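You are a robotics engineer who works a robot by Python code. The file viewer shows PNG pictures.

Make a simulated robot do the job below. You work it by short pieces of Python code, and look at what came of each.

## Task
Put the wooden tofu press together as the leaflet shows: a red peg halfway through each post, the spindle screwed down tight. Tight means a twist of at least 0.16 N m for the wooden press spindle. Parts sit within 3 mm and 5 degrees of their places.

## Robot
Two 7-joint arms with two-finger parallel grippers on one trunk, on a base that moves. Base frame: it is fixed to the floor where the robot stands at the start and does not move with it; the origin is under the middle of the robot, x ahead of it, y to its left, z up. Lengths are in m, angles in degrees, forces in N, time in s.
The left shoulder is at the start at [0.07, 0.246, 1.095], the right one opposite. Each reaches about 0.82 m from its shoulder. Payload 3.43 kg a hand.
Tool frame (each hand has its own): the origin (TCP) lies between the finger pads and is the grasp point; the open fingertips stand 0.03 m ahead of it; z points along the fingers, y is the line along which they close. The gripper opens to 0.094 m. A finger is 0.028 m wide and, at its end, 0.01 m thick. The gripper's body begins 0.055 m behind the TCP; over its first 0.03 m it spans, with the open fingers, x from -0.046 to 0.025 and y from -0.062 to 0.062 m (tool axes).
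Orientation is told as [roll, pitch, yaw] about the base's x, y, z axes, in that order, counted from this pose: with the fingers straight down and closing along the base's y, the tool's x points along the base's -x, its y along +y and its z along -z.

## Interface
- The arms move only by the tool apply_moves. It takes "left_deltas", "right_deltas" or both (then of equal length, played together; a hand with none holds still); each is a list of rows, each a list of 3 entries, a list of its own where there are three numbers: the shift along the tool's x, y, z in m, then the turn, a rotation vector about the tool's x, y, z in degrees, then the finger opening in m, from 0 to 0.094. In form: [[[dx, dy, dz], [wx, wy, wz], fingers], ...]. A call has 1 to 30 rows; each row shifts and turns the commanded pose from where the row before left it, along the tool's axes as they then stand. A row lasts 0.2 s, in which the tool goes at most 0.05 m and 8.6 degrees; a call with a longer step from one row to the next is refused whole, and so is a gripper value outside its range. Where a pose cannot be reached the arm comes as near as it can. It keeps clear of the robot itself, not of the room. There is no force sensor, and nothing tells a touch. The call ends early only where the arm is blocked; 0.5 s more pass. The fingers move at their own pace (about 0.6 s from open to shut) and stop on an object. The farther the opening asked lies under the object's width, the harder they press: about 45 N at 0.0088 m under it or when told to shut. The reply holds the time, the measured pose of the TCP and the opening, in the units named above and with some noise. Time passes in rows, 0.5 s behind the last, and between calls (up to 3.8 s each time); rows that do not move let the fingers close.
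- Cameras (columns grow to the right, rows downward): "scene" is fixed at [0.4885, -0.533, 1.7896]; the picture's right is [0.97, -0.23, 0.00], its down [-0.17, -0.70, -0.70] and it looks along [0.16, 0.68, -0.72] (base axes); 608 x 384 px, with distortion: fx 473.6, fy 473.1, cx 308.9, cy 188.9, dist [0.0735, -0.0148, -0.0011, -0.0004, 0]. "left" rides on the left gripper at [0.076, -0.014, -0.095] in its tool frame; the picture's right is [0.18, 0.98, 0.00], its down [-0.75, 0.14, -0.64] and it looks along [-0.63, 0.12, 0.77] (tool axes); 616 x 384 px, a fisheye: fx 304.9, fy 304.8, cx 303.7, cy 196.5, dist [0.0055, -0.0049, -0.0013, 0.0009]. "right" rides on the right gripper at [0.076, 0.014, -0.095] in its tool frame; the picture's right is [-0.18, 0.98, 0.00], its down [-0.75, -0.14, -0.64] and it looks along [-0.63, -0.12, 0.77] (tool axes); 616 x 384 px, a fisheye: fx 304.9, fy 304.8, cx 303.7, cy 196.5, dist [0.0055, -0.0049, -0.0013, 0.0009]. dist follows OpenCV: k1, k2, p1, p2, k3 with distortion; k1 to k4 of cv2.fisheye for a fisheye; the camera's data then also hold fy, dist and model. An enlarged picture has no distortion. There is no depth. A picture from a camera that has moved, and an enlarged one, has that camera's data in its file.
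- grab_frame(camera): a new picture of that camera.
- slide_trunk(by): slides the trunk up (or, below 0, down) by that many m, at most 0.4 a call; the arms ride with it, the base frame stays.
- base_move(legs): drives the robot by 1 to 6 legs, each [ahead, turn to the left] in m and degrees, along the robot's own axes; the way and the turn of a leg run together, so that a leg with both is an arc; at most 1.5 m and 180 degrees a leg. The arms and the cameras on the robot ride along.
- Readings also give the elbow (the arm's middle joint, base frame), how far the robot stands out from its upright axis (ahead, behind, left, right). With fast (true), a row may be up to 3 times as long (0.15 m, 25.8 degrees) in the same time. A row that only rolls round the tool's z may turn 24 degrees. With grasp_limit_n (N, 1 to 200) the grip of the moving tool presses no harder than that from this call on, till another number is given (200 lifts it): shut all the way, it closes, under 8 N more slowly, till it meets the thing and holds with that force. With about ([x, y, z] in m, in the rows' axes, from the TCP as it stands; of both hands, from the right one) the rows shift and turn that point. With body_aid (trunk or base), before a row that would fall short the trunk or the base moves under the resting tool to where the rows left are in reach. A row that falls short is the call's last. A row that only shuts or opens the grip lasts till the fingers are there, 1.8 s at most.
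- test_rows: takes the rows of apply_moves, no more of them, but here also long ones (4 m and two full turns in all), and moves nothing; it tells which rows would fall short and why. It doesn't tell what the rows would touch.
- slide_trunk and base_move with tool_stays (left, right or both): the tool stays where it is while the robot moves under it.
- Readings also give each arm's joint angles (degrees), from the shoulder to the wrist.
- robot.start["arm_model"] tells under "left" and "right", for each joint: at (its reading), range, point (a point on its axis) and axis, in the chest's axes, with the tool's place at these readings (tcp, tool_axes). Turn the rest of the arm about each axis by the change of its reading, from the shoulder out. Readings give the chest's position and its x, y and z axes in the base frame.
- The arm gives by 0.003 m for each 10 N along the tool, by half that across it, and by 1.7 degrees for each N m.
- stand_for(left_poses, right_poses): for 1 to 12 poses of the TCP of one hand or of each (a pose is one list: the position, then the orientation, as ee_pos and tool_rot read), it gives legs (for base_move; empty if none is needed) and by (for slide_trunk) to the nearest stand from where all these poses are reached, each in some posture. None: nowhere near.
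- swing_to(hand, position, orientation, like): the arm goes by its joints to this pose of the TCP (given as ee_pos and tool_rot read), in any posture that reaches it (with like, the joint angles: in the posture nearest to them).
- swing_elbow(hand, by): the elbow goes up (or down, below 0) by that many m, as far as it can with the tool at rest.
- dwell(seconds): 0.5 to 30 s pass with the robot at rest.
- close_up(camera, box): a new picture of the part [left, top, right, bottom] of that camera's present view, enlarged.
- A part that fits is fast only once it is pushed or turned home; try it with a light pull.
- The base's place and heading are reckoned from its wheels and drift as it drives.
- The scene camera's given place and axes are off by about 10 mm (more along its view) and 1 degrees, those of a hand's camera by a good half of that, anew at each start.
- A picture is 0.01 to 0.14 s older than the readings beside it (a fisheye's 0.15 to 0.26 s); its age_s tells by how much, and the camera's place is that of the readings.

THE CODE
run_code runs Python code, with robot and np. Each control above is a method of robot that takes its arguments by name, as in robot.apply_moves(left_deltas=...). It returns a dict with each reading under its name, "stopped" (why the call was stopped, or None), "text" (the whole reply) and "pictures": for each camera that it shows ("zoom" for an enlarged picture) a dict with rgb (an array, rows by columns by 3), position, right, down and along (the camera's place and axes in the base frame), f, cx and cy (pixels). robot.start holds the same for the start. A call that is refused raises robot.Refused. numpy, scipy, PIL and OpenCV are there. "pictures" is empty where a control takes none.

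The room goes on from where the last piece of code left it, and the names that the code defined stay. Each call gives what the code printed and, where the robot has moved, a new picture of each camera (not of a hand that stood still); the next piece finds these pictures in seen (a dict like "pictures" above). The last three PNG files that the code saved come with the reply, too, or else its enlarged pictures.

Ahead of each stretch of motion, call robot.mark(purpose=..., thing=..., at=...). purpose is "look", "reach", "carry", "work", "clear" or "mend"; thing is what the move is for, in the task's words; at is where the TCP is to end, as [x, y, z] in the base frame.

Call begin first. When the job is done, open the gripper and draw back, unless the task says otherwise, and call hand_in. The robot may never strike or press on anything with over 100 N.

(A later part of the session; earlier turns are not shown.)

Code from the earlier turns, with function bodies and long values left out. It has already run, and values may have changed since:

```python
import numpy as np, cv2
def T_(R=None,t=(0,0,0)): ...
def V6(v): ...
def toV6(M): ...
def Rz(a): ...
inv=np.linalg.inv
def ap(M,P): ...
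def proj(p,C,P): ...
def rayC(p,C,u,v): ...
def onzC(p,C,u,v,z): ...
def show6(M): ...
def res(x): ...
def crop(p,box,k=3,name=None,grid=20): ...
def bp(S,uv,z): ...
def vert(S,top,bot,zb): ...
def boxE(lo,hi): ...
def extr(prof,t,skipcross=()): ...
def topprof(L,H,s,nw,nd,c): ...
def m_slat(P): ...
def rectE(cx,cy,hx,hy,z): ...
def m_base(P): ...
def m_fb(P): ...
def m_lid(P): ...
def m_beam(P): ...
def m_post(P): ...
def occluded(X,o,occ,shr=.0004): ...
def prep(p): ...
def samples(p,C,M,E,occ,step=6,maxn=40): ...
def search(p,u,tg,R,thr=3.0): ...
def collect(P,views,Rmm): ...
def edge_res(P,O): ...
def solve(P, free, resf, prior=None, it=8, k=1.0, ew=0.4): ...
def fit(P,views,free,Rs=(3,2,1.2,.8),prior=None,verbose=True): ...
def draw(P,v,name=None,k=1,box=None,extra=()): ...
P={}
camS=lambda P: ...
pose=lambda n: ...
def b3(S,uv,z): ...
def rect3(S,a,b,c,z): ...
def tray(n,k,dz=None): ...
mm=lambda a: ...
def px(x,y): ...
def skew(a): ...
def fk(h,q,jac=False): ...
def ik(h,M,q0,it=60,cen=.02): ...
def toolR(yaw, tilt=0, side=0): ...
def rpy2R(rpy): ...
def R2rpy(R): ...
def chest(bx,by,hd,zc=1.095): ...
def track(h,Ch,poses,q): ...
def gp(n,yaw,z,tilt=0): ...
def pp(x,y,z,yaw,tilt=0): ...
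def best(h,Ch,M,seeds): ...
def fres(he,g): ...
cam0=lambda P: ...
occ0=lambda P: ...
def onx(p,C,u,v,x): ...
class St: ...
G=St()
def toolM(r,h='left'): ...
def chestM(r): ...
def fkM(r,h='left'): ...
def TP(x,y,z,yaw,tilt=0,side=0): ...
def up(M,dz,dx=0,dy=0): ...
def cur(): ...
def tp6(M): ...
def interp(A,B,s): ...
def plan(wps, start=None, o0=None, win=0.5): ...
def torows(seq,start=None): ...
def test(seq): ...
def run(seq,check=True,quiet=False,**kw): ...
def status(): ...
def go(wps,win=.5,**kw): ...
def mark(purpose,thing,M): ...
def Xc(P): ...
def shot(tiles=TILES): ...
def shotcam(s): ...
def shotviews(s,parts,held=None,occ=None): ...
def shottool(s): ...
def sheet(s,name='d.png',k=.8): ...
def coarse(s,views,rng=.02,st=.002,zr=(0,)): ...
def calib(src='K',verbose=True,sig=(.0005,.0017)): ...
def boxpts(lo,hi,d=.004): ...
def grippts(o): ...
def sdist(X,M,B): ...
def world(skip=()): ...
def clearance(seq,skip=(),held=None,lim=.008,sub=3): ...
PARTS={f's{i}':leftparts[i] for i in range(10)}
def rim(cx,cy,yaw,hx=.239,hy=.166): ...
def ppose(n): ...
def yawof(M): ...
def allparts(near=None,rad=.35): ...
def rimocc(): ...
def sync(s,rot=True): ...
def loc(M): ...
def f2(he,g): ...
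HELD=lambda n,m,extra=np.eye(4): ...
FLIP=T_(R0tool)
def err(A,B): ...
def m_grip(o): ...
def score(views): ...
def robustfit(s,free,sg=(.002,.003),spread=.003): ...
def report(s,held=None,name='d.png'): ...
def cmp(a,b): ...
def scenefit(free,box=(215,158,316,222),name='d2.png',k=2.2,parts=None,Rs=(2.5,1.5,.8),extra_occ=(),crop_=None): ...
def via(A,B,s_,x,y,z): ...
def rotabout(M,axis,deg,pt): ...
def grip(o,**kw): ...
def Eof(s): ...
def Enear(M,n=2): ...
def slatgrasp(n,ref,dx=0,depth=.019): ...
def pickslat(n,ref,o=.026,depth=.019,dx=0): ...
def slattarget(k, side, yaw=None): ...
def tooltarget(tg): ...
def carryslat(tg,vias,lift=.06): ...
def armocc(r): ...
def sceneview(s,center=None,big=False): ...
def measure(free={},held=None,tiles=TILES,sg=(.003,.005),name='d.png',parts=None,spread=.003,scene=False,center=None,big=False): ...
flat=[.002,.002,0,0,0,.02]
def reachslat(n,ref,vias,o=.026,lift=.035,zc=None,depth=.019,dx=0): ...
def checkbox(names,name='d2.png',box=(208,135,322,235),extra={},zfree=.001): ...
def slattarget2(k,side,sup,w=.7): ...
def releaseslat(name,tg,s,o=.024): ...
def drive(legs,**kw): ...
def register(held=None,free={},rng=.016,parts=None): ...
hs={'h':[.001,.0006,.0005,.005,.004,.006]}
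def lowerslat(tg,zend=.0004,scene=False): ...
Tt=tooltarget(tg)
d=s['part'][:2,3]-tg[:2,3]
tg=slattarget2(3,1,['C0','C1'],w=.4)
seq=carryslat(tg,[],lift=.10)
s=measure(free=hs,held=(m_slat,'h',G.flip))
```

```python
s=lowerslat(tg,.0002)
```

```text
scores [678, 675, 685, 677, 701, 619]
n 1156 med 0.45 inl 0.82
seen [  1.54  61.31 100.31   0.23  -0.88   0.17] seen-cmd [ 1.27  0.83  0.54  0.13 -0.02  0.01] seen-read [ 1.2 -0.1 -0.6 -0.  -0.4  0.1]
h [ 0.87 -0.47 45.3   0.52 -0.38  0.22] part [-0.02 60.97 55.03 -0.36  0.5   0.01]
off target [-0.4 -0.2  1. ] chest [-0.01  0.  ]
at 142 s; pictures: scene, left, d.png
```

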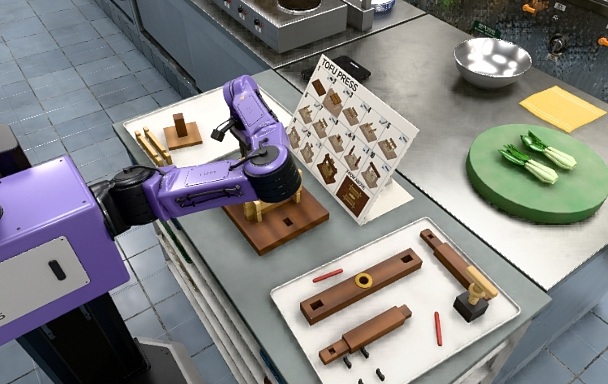

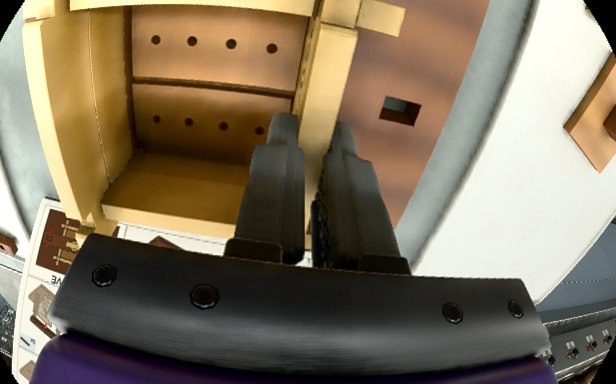

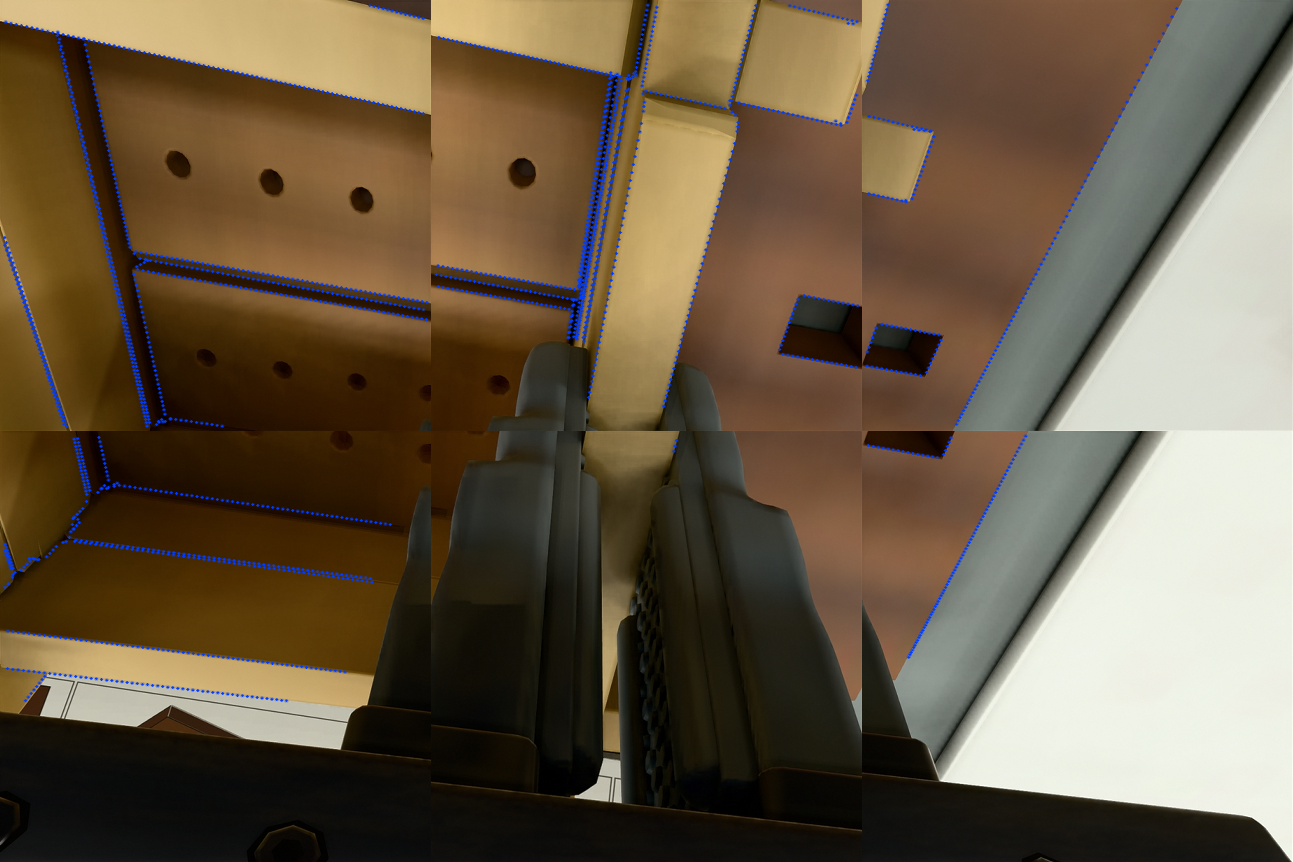

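```python
s['part'][2,3]-=.0005
releaseslat('D1',tg,s)
def reachslat(n,ref,vias,o=.026,lift=.035,zc=None,depth=.019,dx=0,hov=.035):
    Gs=slatgrasp(n,ref,dx,depth); A=cur(); G.E=Enear(Gs); Hv=loc(up(Gs,hov)); A1=up(A,lift)
    zc=zc or A1[2,3]
    pts=[A1[:3,3]]+[np.array([x,y,zc]) for x,y in vias]+[up(Hv,.025)[:3,3]]; L=np.cumsum([np.linalg.norm(b-a) for a,b in zip(pts[:-1],pts[1:])])
    w=[(A1,None,.09)]+[(via(A,Hv,l/L[-1],*p),o,.22) for l,p in zip(L,pts[1:])]+[(Hv,o,.08)]
    seq=plan(w); c=clearance(seq,lim=.012); mark('reach','slat',Gs)
    assert all(v[0]>3 for v in c.values()),c
    run(seq); return measure(free={n:flat})
s=reachslat('s0',90,[(-.07,.18)],o=.018,lift=.042,hov=.029)
checkbox(['C0','C1','D0','D1'],zfree=.001);
```

```text
grip 0.0242 None t 142.5
rows 18 clear {('grip', 'D1'): (5.3, 1), ('grip', 's0'): (10.2, 17), ('grip', 's1'): (10.0, 17)}
t 146.7 cmd [-181.35  363.73   50.05   91.65   -0.43   -0.06] open 0.0181 
  read-cmd [-1.83  0.4   0.17 -0.06 -0.44 -0.1 ] fk-cmd [-1.71 -0.76 -0.34 -0.03 -0.48 -0.08] 
  q [111.0, 111.6, -115.2, 96.3, 138.0, -119.7, 15.9] chest [0.0544, 0.1662, 1.0921]
scores [509, 515, 233, 363, 492, 242]
n 617 med 0.16 inl 0.96
seen [-182.22  364.95   50.8    91.66   -0.54   -0.36] seen-cmd [-0.87  1.22  0.75  0.01 -0.11 -0.3 ] seen-read [ 1.   0.8  0.6  0.1 -0.   0.1]
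s0 [-181.59  364.68  -24.5     0.      0.    -88.32]
n 1640 med 0.43 inl 0.86
C0 [ 62.23   0.41  35.43   0.33  -0.02 -89.65] [0.5 0.8 0.8 3.2 3.4 1.7]
C1 [-60.4    0.18  35.9    0.08   0.   -89.7 ] [0.4 0.8 0.9 3.8 3.4 1.7]
D0 [  0.61 -60.83  54.16   0.88  -0.16  -0.38] [0.4 0.7 0.8 3.4 2.6 2.2]
D1 [-0.2  60.98 54.02 -0.1  -0.05  0.19] [0.5 0.8 0.9 3.9 4.1 4.4]
at 147 s; pictures: scene, left, d.png, d2.png
```

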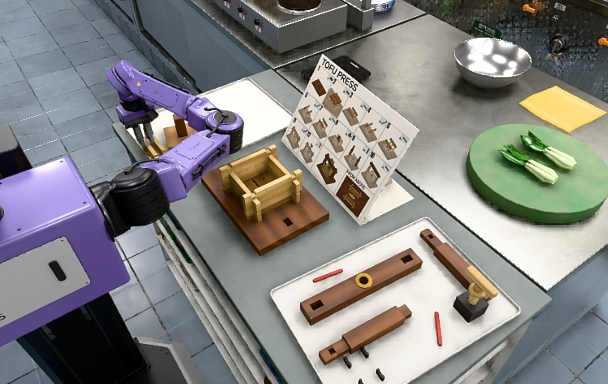

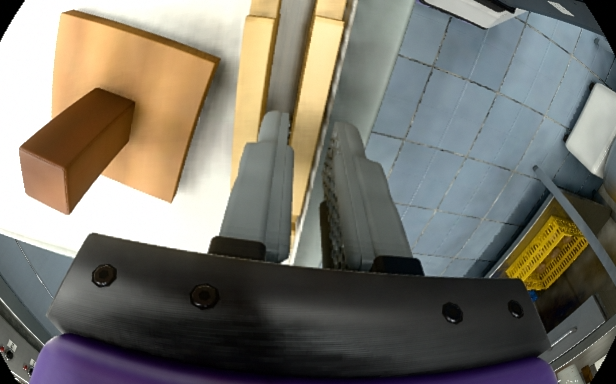

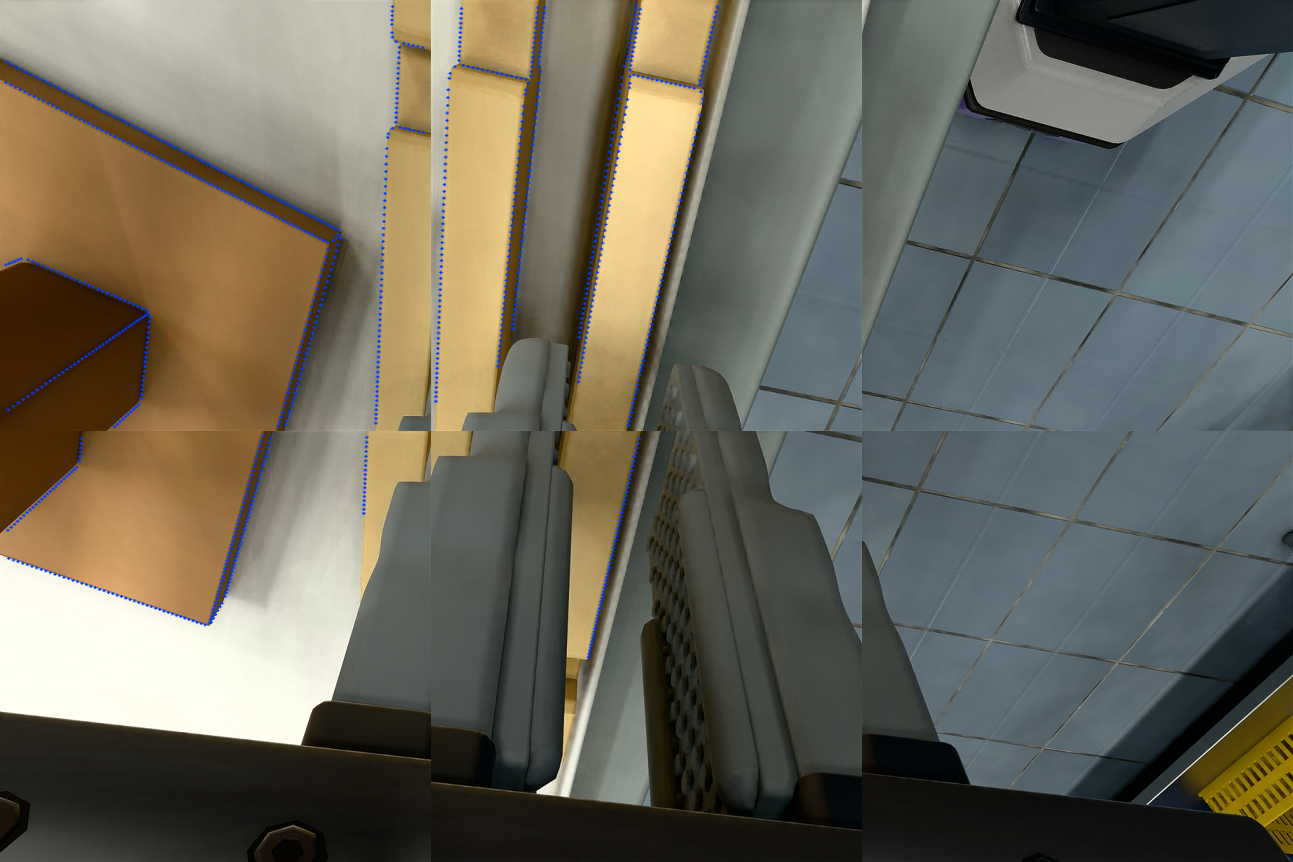

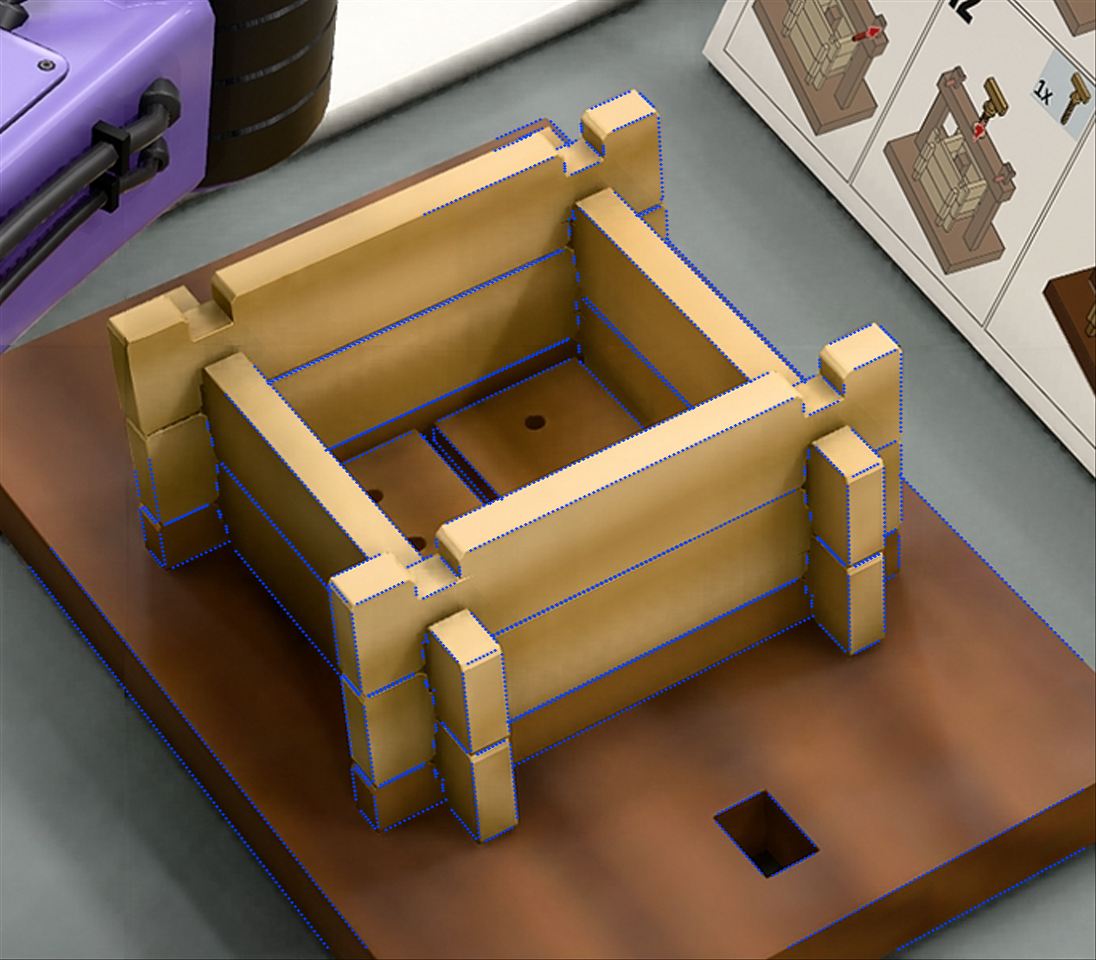

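```python
def elbow(): return mm(ap(G.ST,G.r['left_elbow']))
print('elbow',elbow(),[ (mm(ap(G.ST,l[2]['left_elbow']))[2]) for l in G.log[-12:]])
def pickslat(n,ref,o=.026,depth=.019,dx=0,side=0):
    Gs=slatgrasp(n,ref,dx,depth)@T_(None,(0,side,0))
    seq=plan([(loc(up(Gs,.024)),o,.04),(loc(Gs),o,.05)]); c=clearance(seq,lim=.005)
    run(seq,quiet=True); grip(0); assert .008<G.hw<.014
    s=measure(free={n:[.002,.002,0,0,0,.02]},name='d2.png',spread=0)
    H=inv(shottool(s))@ppose(n); G.flip=FLIP if H[0,0]<0 else FLIP@T_(Rz(180))
    P['h']=toV6(H@inv(G.flip)); P['h'][2]+=.0008; print('in hand',show6(V6(P['h'])),'elbow',elbow()); del PARTS[n]; return H
H=pickslat('s0',90,o=.018,depth=.018,side=.0004)
def tooltarget(tg,ref=None):
    H=V6(P['h'])@G.flip; ref=G.ref if ref is None else ref
    c=[tg@inv(H),tg@T_(Rz(180))@inv(H)]
    return min(c,key=lambda M:abs((tp6(M)[3]-ref+180)%360-180))
G.ref=90
tg=slattarget2(4,1,['D0','D1'],w=.4)
seq=carryslat(tg,[(-.06,.22)],lift=.075); print(test(seq))
```

```text
elbow [-62.5  54.7 211.2] [np.float64(353.1), np.float64(354.5), np.float64(339.3), np.float64(339.3), np.float64(335.2), np.float64(280.3), np.float64(275.6), np.float64(275.6), np.float64(335.0), np.float64(333.4), np.float64(333.4), np.float64(211.2)]
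rows 6 clear {('grip', 's0'): (2.6, 5), ('grip', 's1'): (1.7, 3)}
grip 0.0111 None t 148.8
scores [478, 475]
n 574 med 0.17 inl 0.95
seen [-180.61  365.49   20.7    91.56   -0.12    0.09] seen-cmd [ 0.51  2.03 -0.82 -0.11 -0.23 -0.21] seen-read [2.3 0.6 0.4 0.  0.1 0.1]
s0 [-180.5   365.06  -24.5     0.      0.    -88.86]
in hand [ 0.34 -0.17 47.21  0.09 -0.12  0.41] elbow [-62.6  51.  194. ]
target [ 61.16  -0.09  72.     0.     0.   -89.86]
rows 17 clear {('grip', 's1'): (5.2, 0), ('grip', 'rimL'): (10.1, 0), ('held', 'table'): (0.7, 0), ('held', 'rimL'): (9.8, 0), ('held', 'D0'): (5.8, 16), ('held', 'D1'): (5.3, 16)}
every row is in reach
at 149 s; pictures: scene, left, d2.png
```

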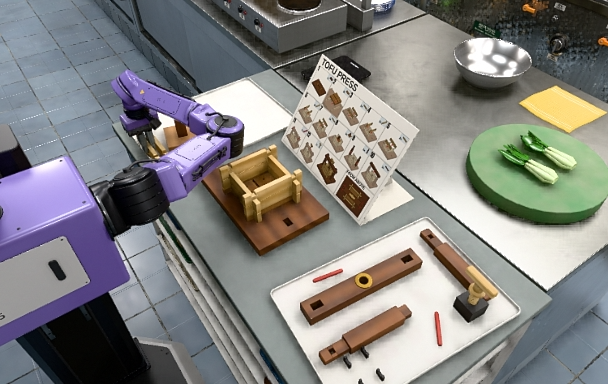

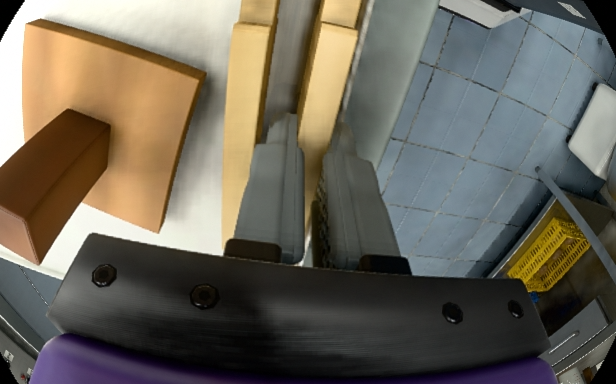

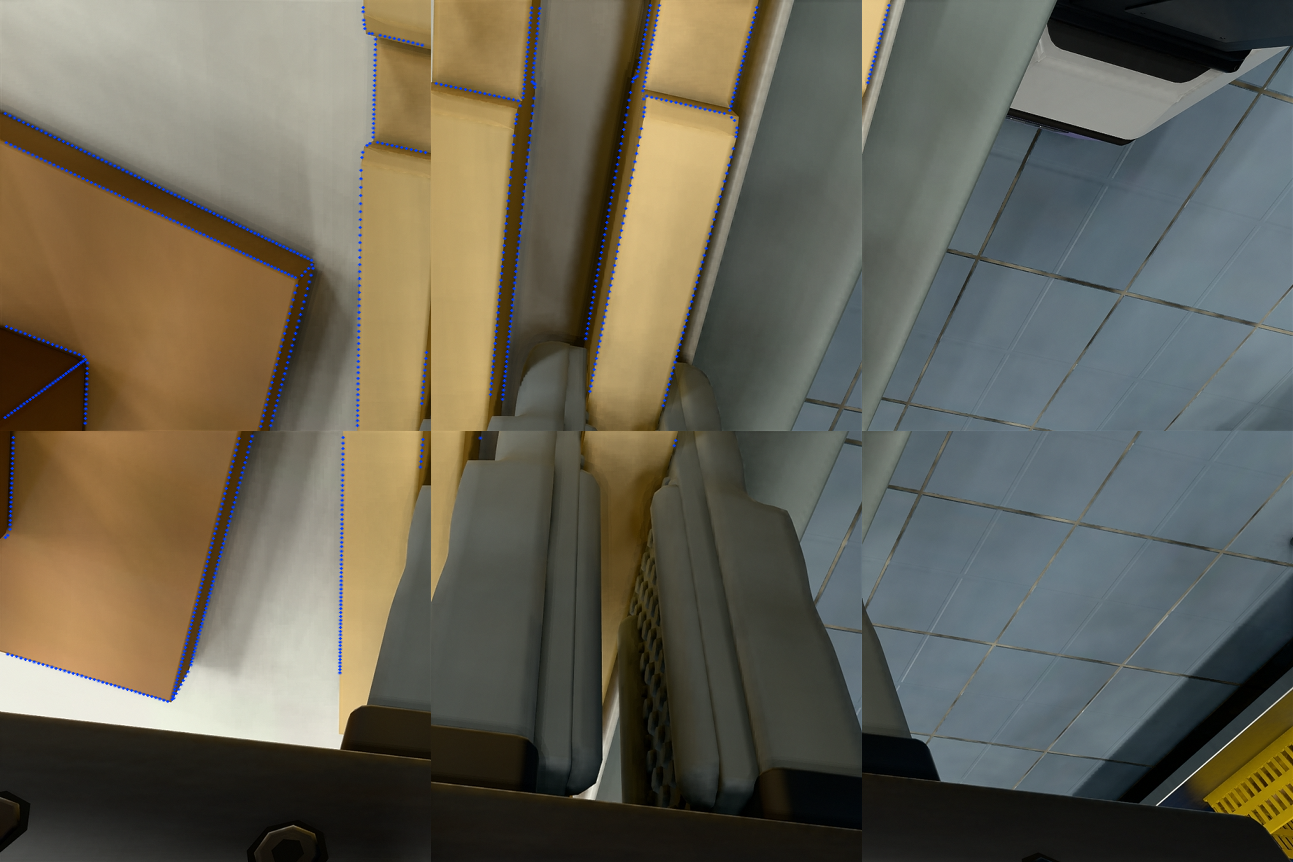

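```python
run(seq); print(elbow())
s=measure(free=hs,held=(m_slat,'h',G.flip))
```

```text
t 152.6 cmd [ 60.71  -0.51 142.71  90.47  -0.49   0.04] open 0.0111 
  read-cmd [ 0.48 -0.94 -0.08  0.09 -0.24  0.18] fk-cmd [ 1.   -0.63  0.47 -0.07 -0.28  0.2 ] 
  q [100.8, 37.7, -106.5, 112.4, 118.8, -118.4, 68.2] chest [0.0553, 0.167, 1.0961]
[-122.  -277.7  293.7]
scores [772, 771, 567, 442, 772, 779]
n 1375 med 0.57 inl 0.81
seen [ 60.48   0.08 145.51  90.63  -0.15  -0.39] seen-cmd [-0.23  0.59  2.8   0.16  0.34 -0.43] seen-read [-0.7  1.5  2.9 -0.   0.2 -0.2]
h [ 0.32 -0.2  47.04  0.16 -0.1   0.25] part [ 61.01  -0.36  98.47   0.55  -0.05 -89.62]
at 153 s; pictures: scene, left, d.png
```

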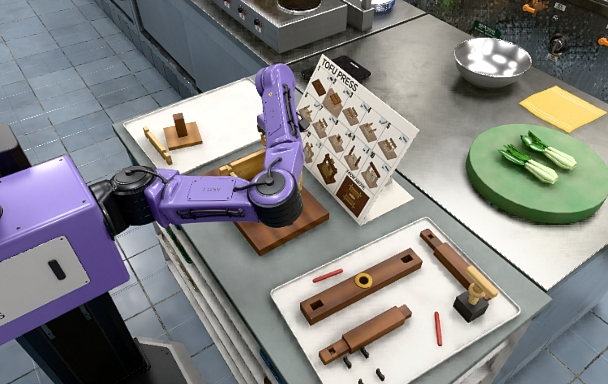

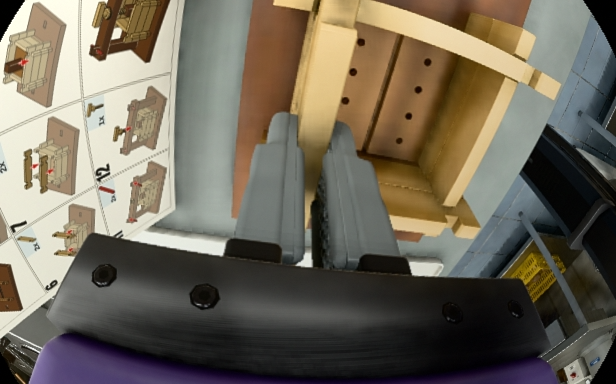

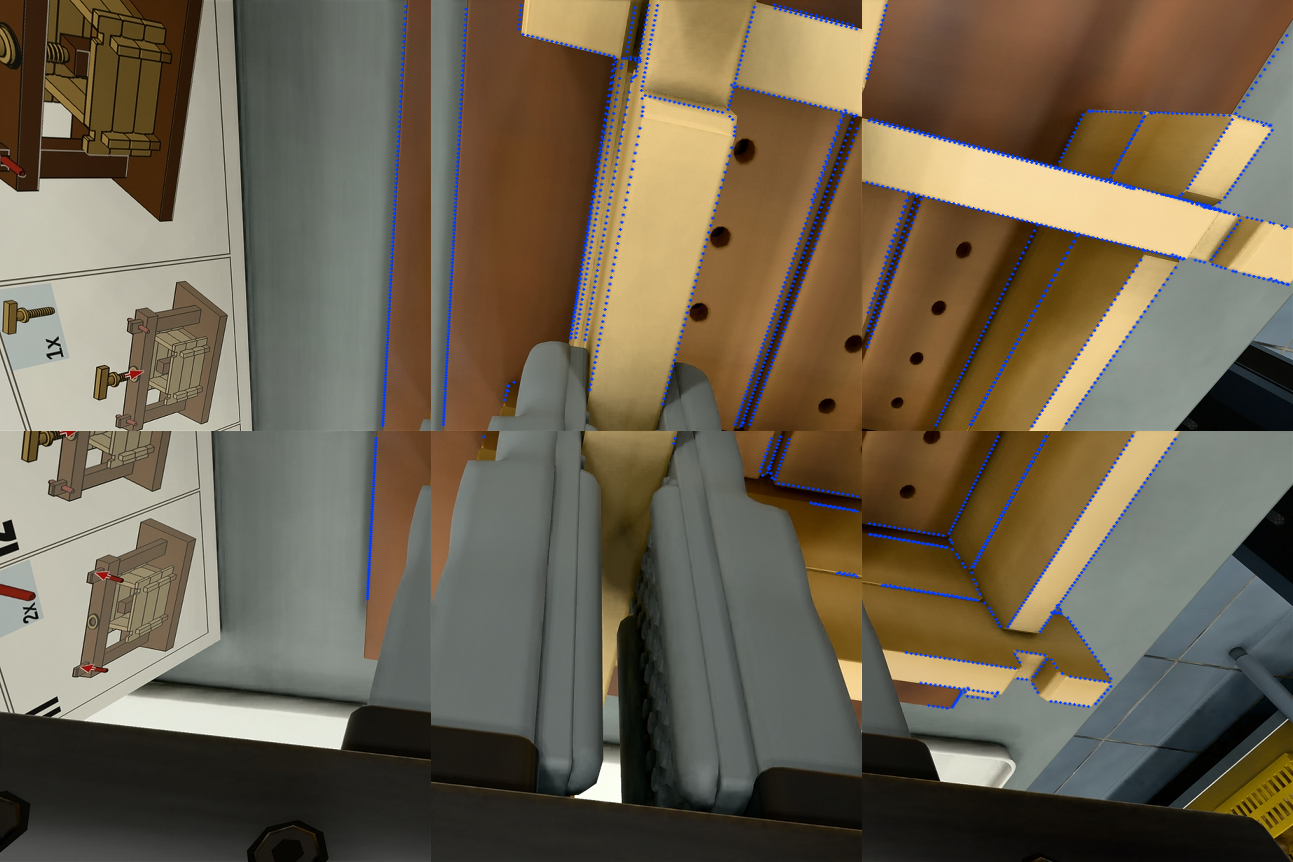

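```python
s=lowerslat(up(tg,0,-.0004),.0002); print(elbow())
```

```text
scores [718, 713, 716, 712, 719, 720]
n 1207 med 0.5 inl 0.85
seen [ 60.04   0.59 117.88  90.17   0.11  -0.11] seen-cmd [-0.84  0.87  1.44 -0.07  0.55 -0.71] seen-read [-0.2  0.9 -0.4 -0.1  0.3 -0.3]
h [ 0.33 -0.2  46.9   0.17 -0.09  0.19] part [ 60.33   0.35  70.98   0.27   0.2  -90.02]
off target [-0.4  0.4 -1. ] chest [0.03 0.01]
[-118.7 -282.   282.5]
at 154 s; pictures: scene, left, d.png
```

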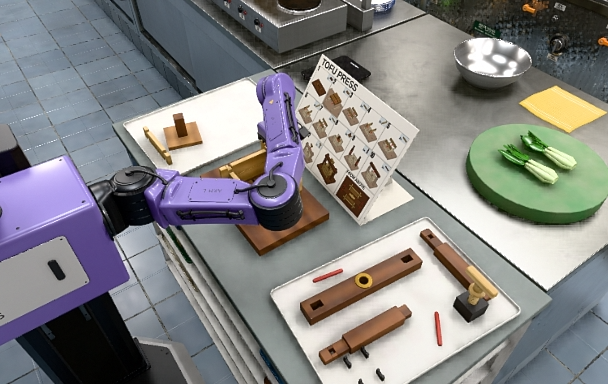

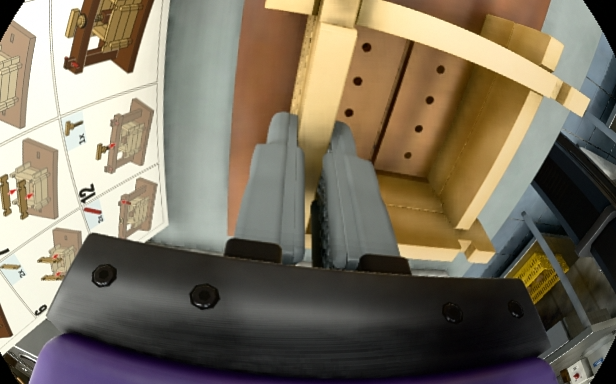

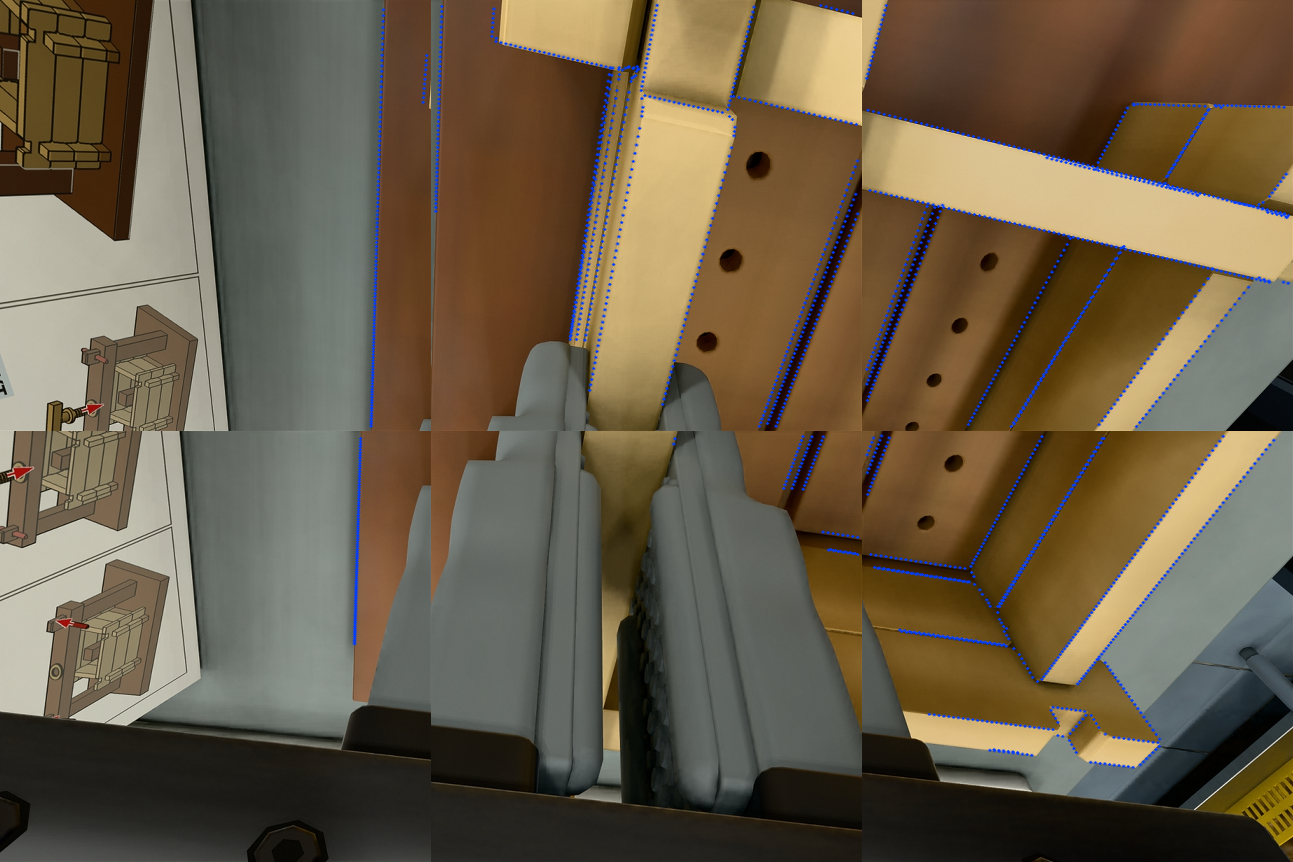

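```python
releaseslat('E0',tg,s)
def trunk(by,**kw):
    r=robot.slide_trunk(by=by,**kw); G.r=r
    if not kw: G.K=up(G.K,by)
    G.log.append((G.stand,G.K.copy(),{k:v for k,v in r.items() if k!='pictures'})); print(r['stopped']); status(); print('elbow',elbow())
trunk(.08)
n='s1'; Gs=slatgrasp(n,90); A=cur(); G.E=Enear(Gs); Hv=loc(up(Gs,.035))
seq=plan([(via(A,Hv,.45,-.04,.17,.165),.024,.22),(up(Hv,.03),.024,.22),(Hv,.024,.08)]); clearance(seq,lim=.02); mark('reach','slat',Gs)
run(seq); print(elbow()); s=measure(free={n:flat})
checkbox(['D0','D1','E0'],zfree=.001);
```

```text
grip 0.024 None t 155.1
None
t 156.7 cmd [ 60.88  -0.28 196.44  90.24  -0.44   0.6 ] open 0.024 
  read-cmd [-1.06 -0.24 -0.81 -0.16 -0.1   0.01] fk-cmd [-1.64 -0.28 -0.   -0.2   0.02 -0.04] 
  q [99.4, 38.0, -102.6, 113.0, 118.7, -115.5, 65.9] chest [0.0545, 0.1659, 1.1718]
elbow [-116.5 -283.9  359.9]
rows 15 clear {('grip', 's1'): (17.3, 14)}
t 160.2 cmd [-153.02  367.61   56.57   91.44    0.18    0.23] open 0.024 
  read-cmd [ 0.97  0.28 -0.65 -0.37 -0.24  0.01] fk-cmd [ 0.08  0.37 -1.82 -0.11 -0.26  0.14] 
  q [99.6, 109.7, -89.3, 90.8, 122.6, -96.2, 9.3] chest [0.0537, 0.1665, 1.1743]
[-61.2  48.3 301. ]
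scores [400, 383, 340, 146, 247, 296]
n 579 med 0.38 inl 0.97
seen [-151.77  368.66   55.45   91.63   -0.08   -0.12] seen-cmd [ 1.25  1.05 -1.12  0.19 -0.26 -0.35] seen-read [ 0.3  0.8 -0.5  0.2  0.1 -0.1]
s1 [-153.18  369.12  -24.5     0.      0.    -88.59]
n 1971 med 0.54 inl 0.85
D0 [  0.14 -60.78  54.29   1.18  -0.28  -0.42] [0.4 0.7 0.8 3.3 2.7 2.3]
D1 [-0.57 60.43 54.53 -0.28 -0.06 -0.05] [0.4 0.8 0.8 3.5 2.9 2.9]
E0 [ 61.49   0.19  71.71   0.4    0.02 -89.88] [0.5 0.8 0.8 2.8 2.7 1.2]
at 160 s; pictures: scene, right, left, d.png, d2.png
```

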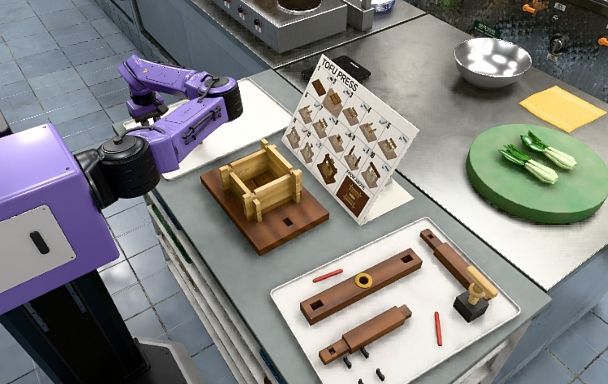

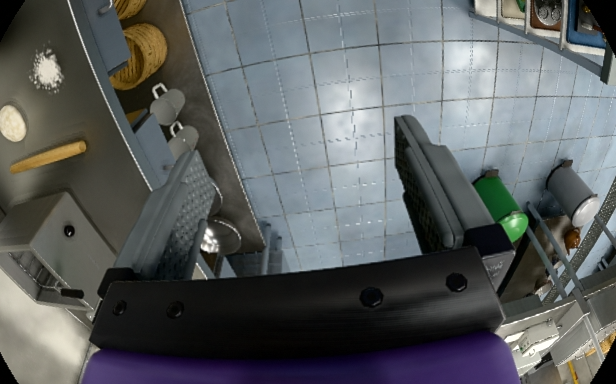

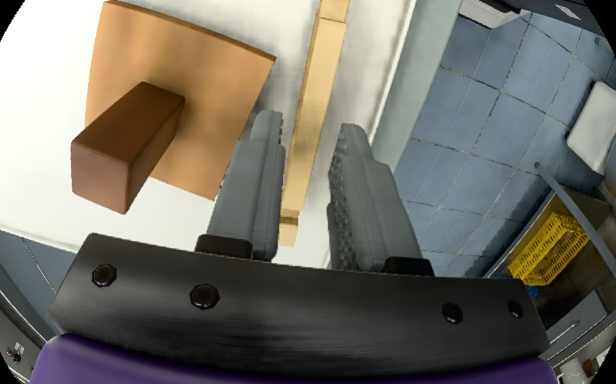

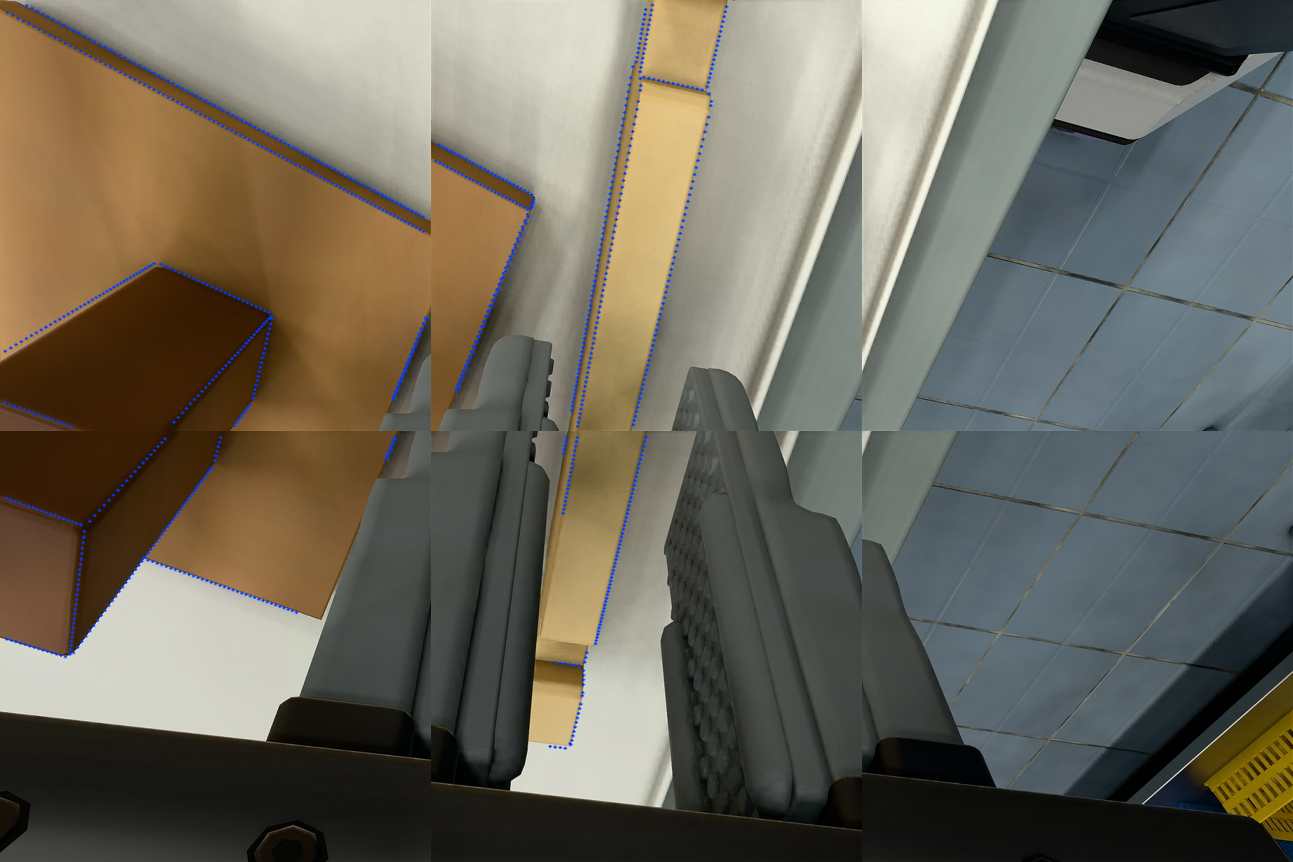

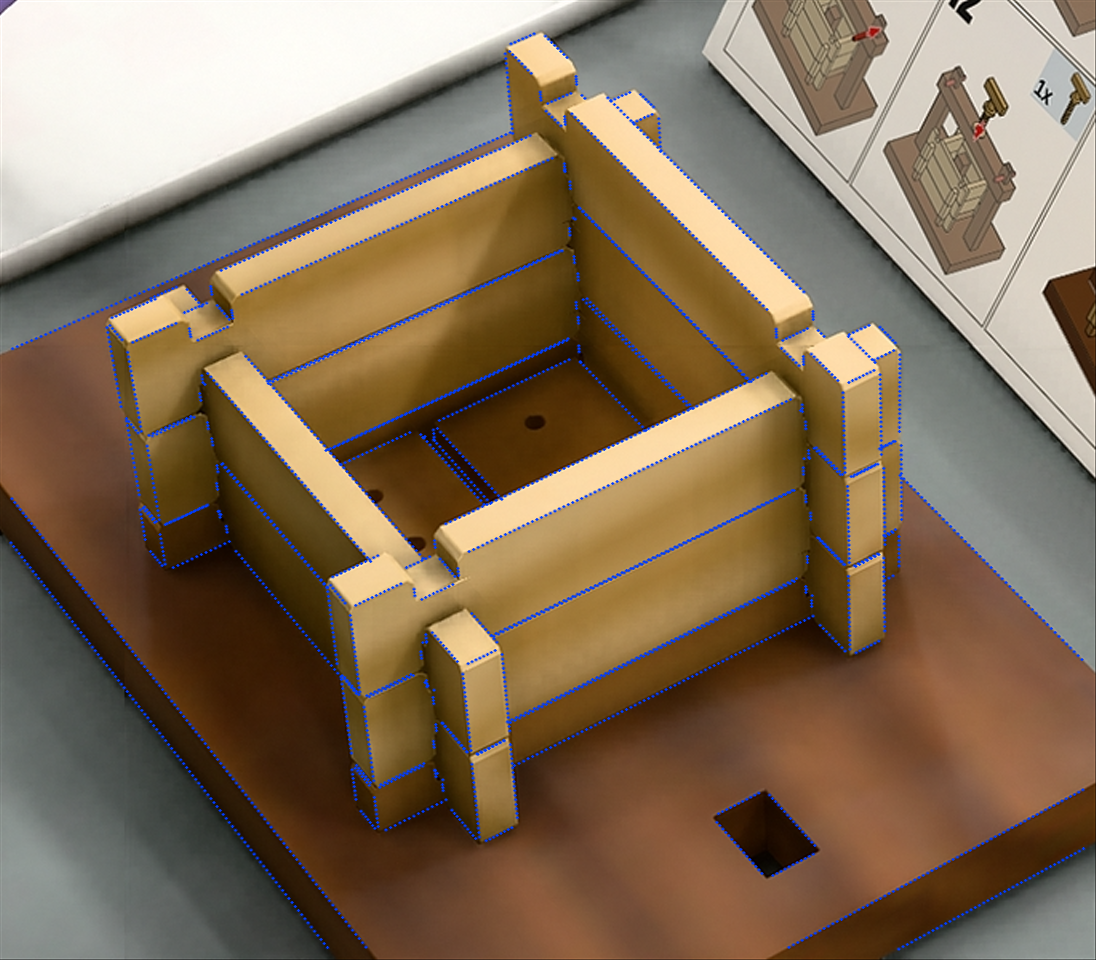

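```python
H=pickslat('s1',90,o=.024,depth=.018)
tg=slattarget2(4,-1,['D0','D1'],w=.4)
seq=carryslat(tg,[(-.1,.25)],lift=.08); print(test(seq))
run(seq); print(elbow())
s=measure(free=hs,held=(m_slat,'h',G.flip))
```

```text
rows 6 clear {('grip', 's1'): (4.4, 3)}
grip 0.0113 None t 162.4
scores [346, 292]
n 508 med 0.37 inl 0.94
seen [-153.18  369.04   21.56   91.12   -0.15   -0.12] seen-cmd [ 1.24  0.97 -1.85 -0.09 -0.41 -0.47] seen-read [ 0.4  2.8 -0.3  0.1  0.1 -0.1]
s1 [-152.83  369.09  -24.5     0.      0.    -88.73]
in hand [-0.16 -0.26 48.07 -0.12 -0.15 -0.15] elbow [-64.1  54.7 291.3]
target [-61.22  -0.06  72.     0.     0.   -89.89]
rows 16 clear {('grip', 'L'): (11.9, 0), ('held', 'table'): (1.4, 0), ('held', 'D1'): (3.8, 15), ('held', 'D0'): (4.8, 15)}
every row is in reach
t 166.0 cmd [-61.63  -0.83 142.34  89.85  -0.44   0.16] open 0.0113 
  read-cmd [ 0.75  0.18  0.48  0.04 -0.26  0.2 ] fk-cmd [-0.1  -0.06 -0.24 -0.   -0.28  0.29] 
  q [91.4, 26.7, -92.2, 140.5, 123.8, -110.1, 47.9] chest [0.0545, 0.1665, 1.174]
[-161.1 -315.5  332.6]
scores [715, 715, 708, 458, 715, 454]
n 1370 med 0.66 inl 0.82
seen [-61.41   0.74 145.18  90.    -0.32  -0.24] seen-cmd [ 0.22  1.57  2.84  0.15  0.12 -0.4 ] seen-read [-0.5  1.4  2.4 -0.   0.1 -0.1]
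h [-0.99 -0.08 47.95 -0.01 -0.11  0.  ] part [-61.13   1.46  97.23   0.22  -0.22 -90.  ]
at 166 s; pictures: scene, left, d2.png, d.png
```

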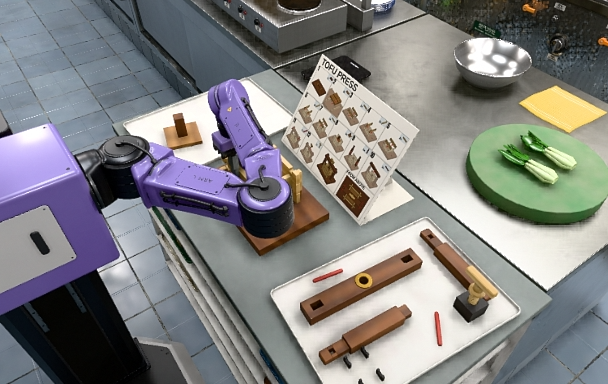

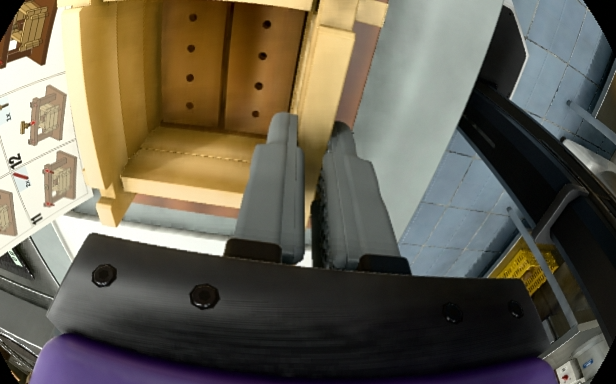

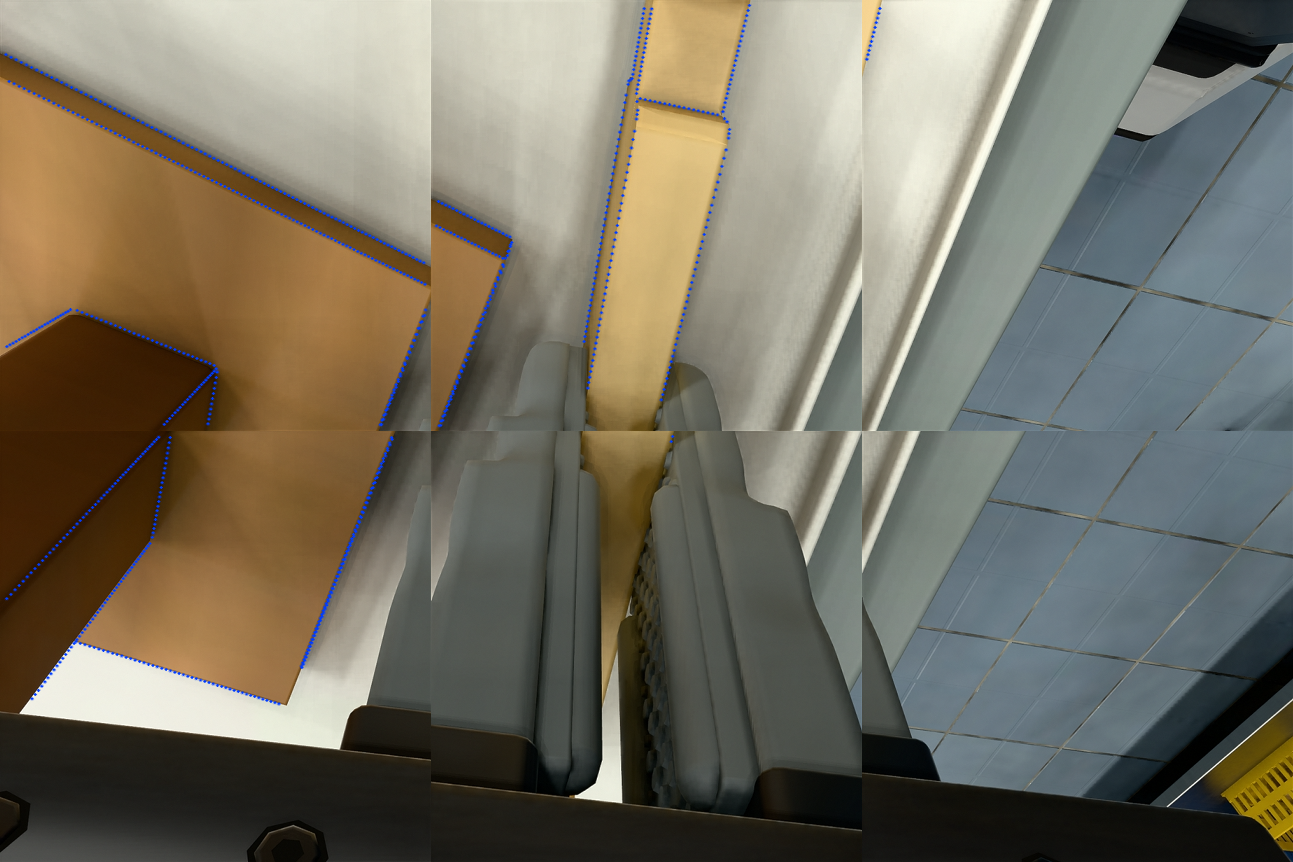

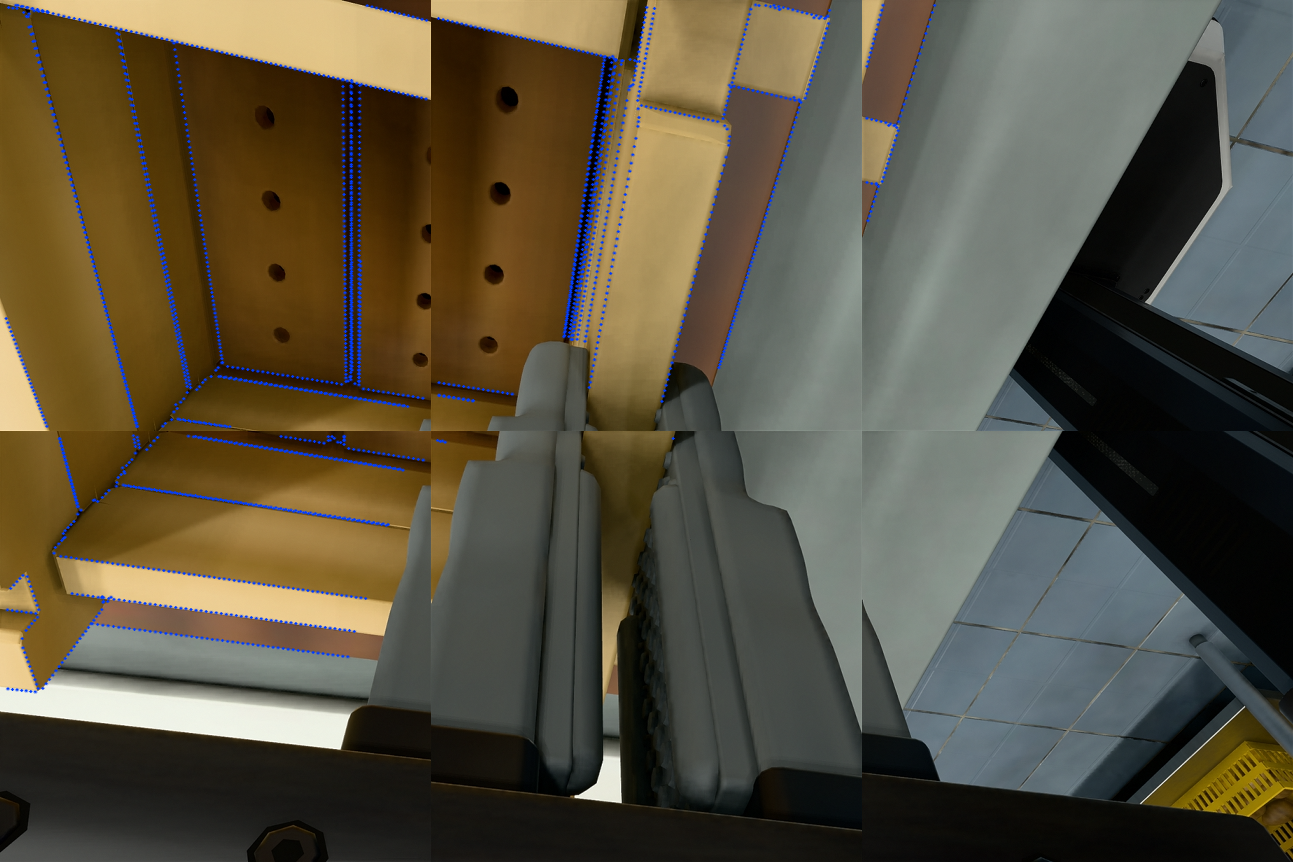

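```python
s=lowerslat(up(tg,0,-.0002),.0012); print(elbow())
```

```text
scores [615, 616, 617, 455, 381, 617]
n 1240 med 0.71 inl 0.76
seen [-61.58  -0.5  119.13  89.87  -0.34  -0.47] seen-cmd [ 0.16  2.02  0.83 -0.1  -0.12 -0.86] seen-read [-0.6  1.3  0.4 -0.3 -0.3 -0.3]
h [-1.01 -0.06 47.95 -0.11 -0.11  0.08] part [-61.13   0.23  71.18   0.35  -0.23 -90.21]
off target [ 0.3  0.3 -0.8] chest [0.02 0.01]
[-164.  -325.   324.9]
at 168 s; pictures: scene, left, d.png
```

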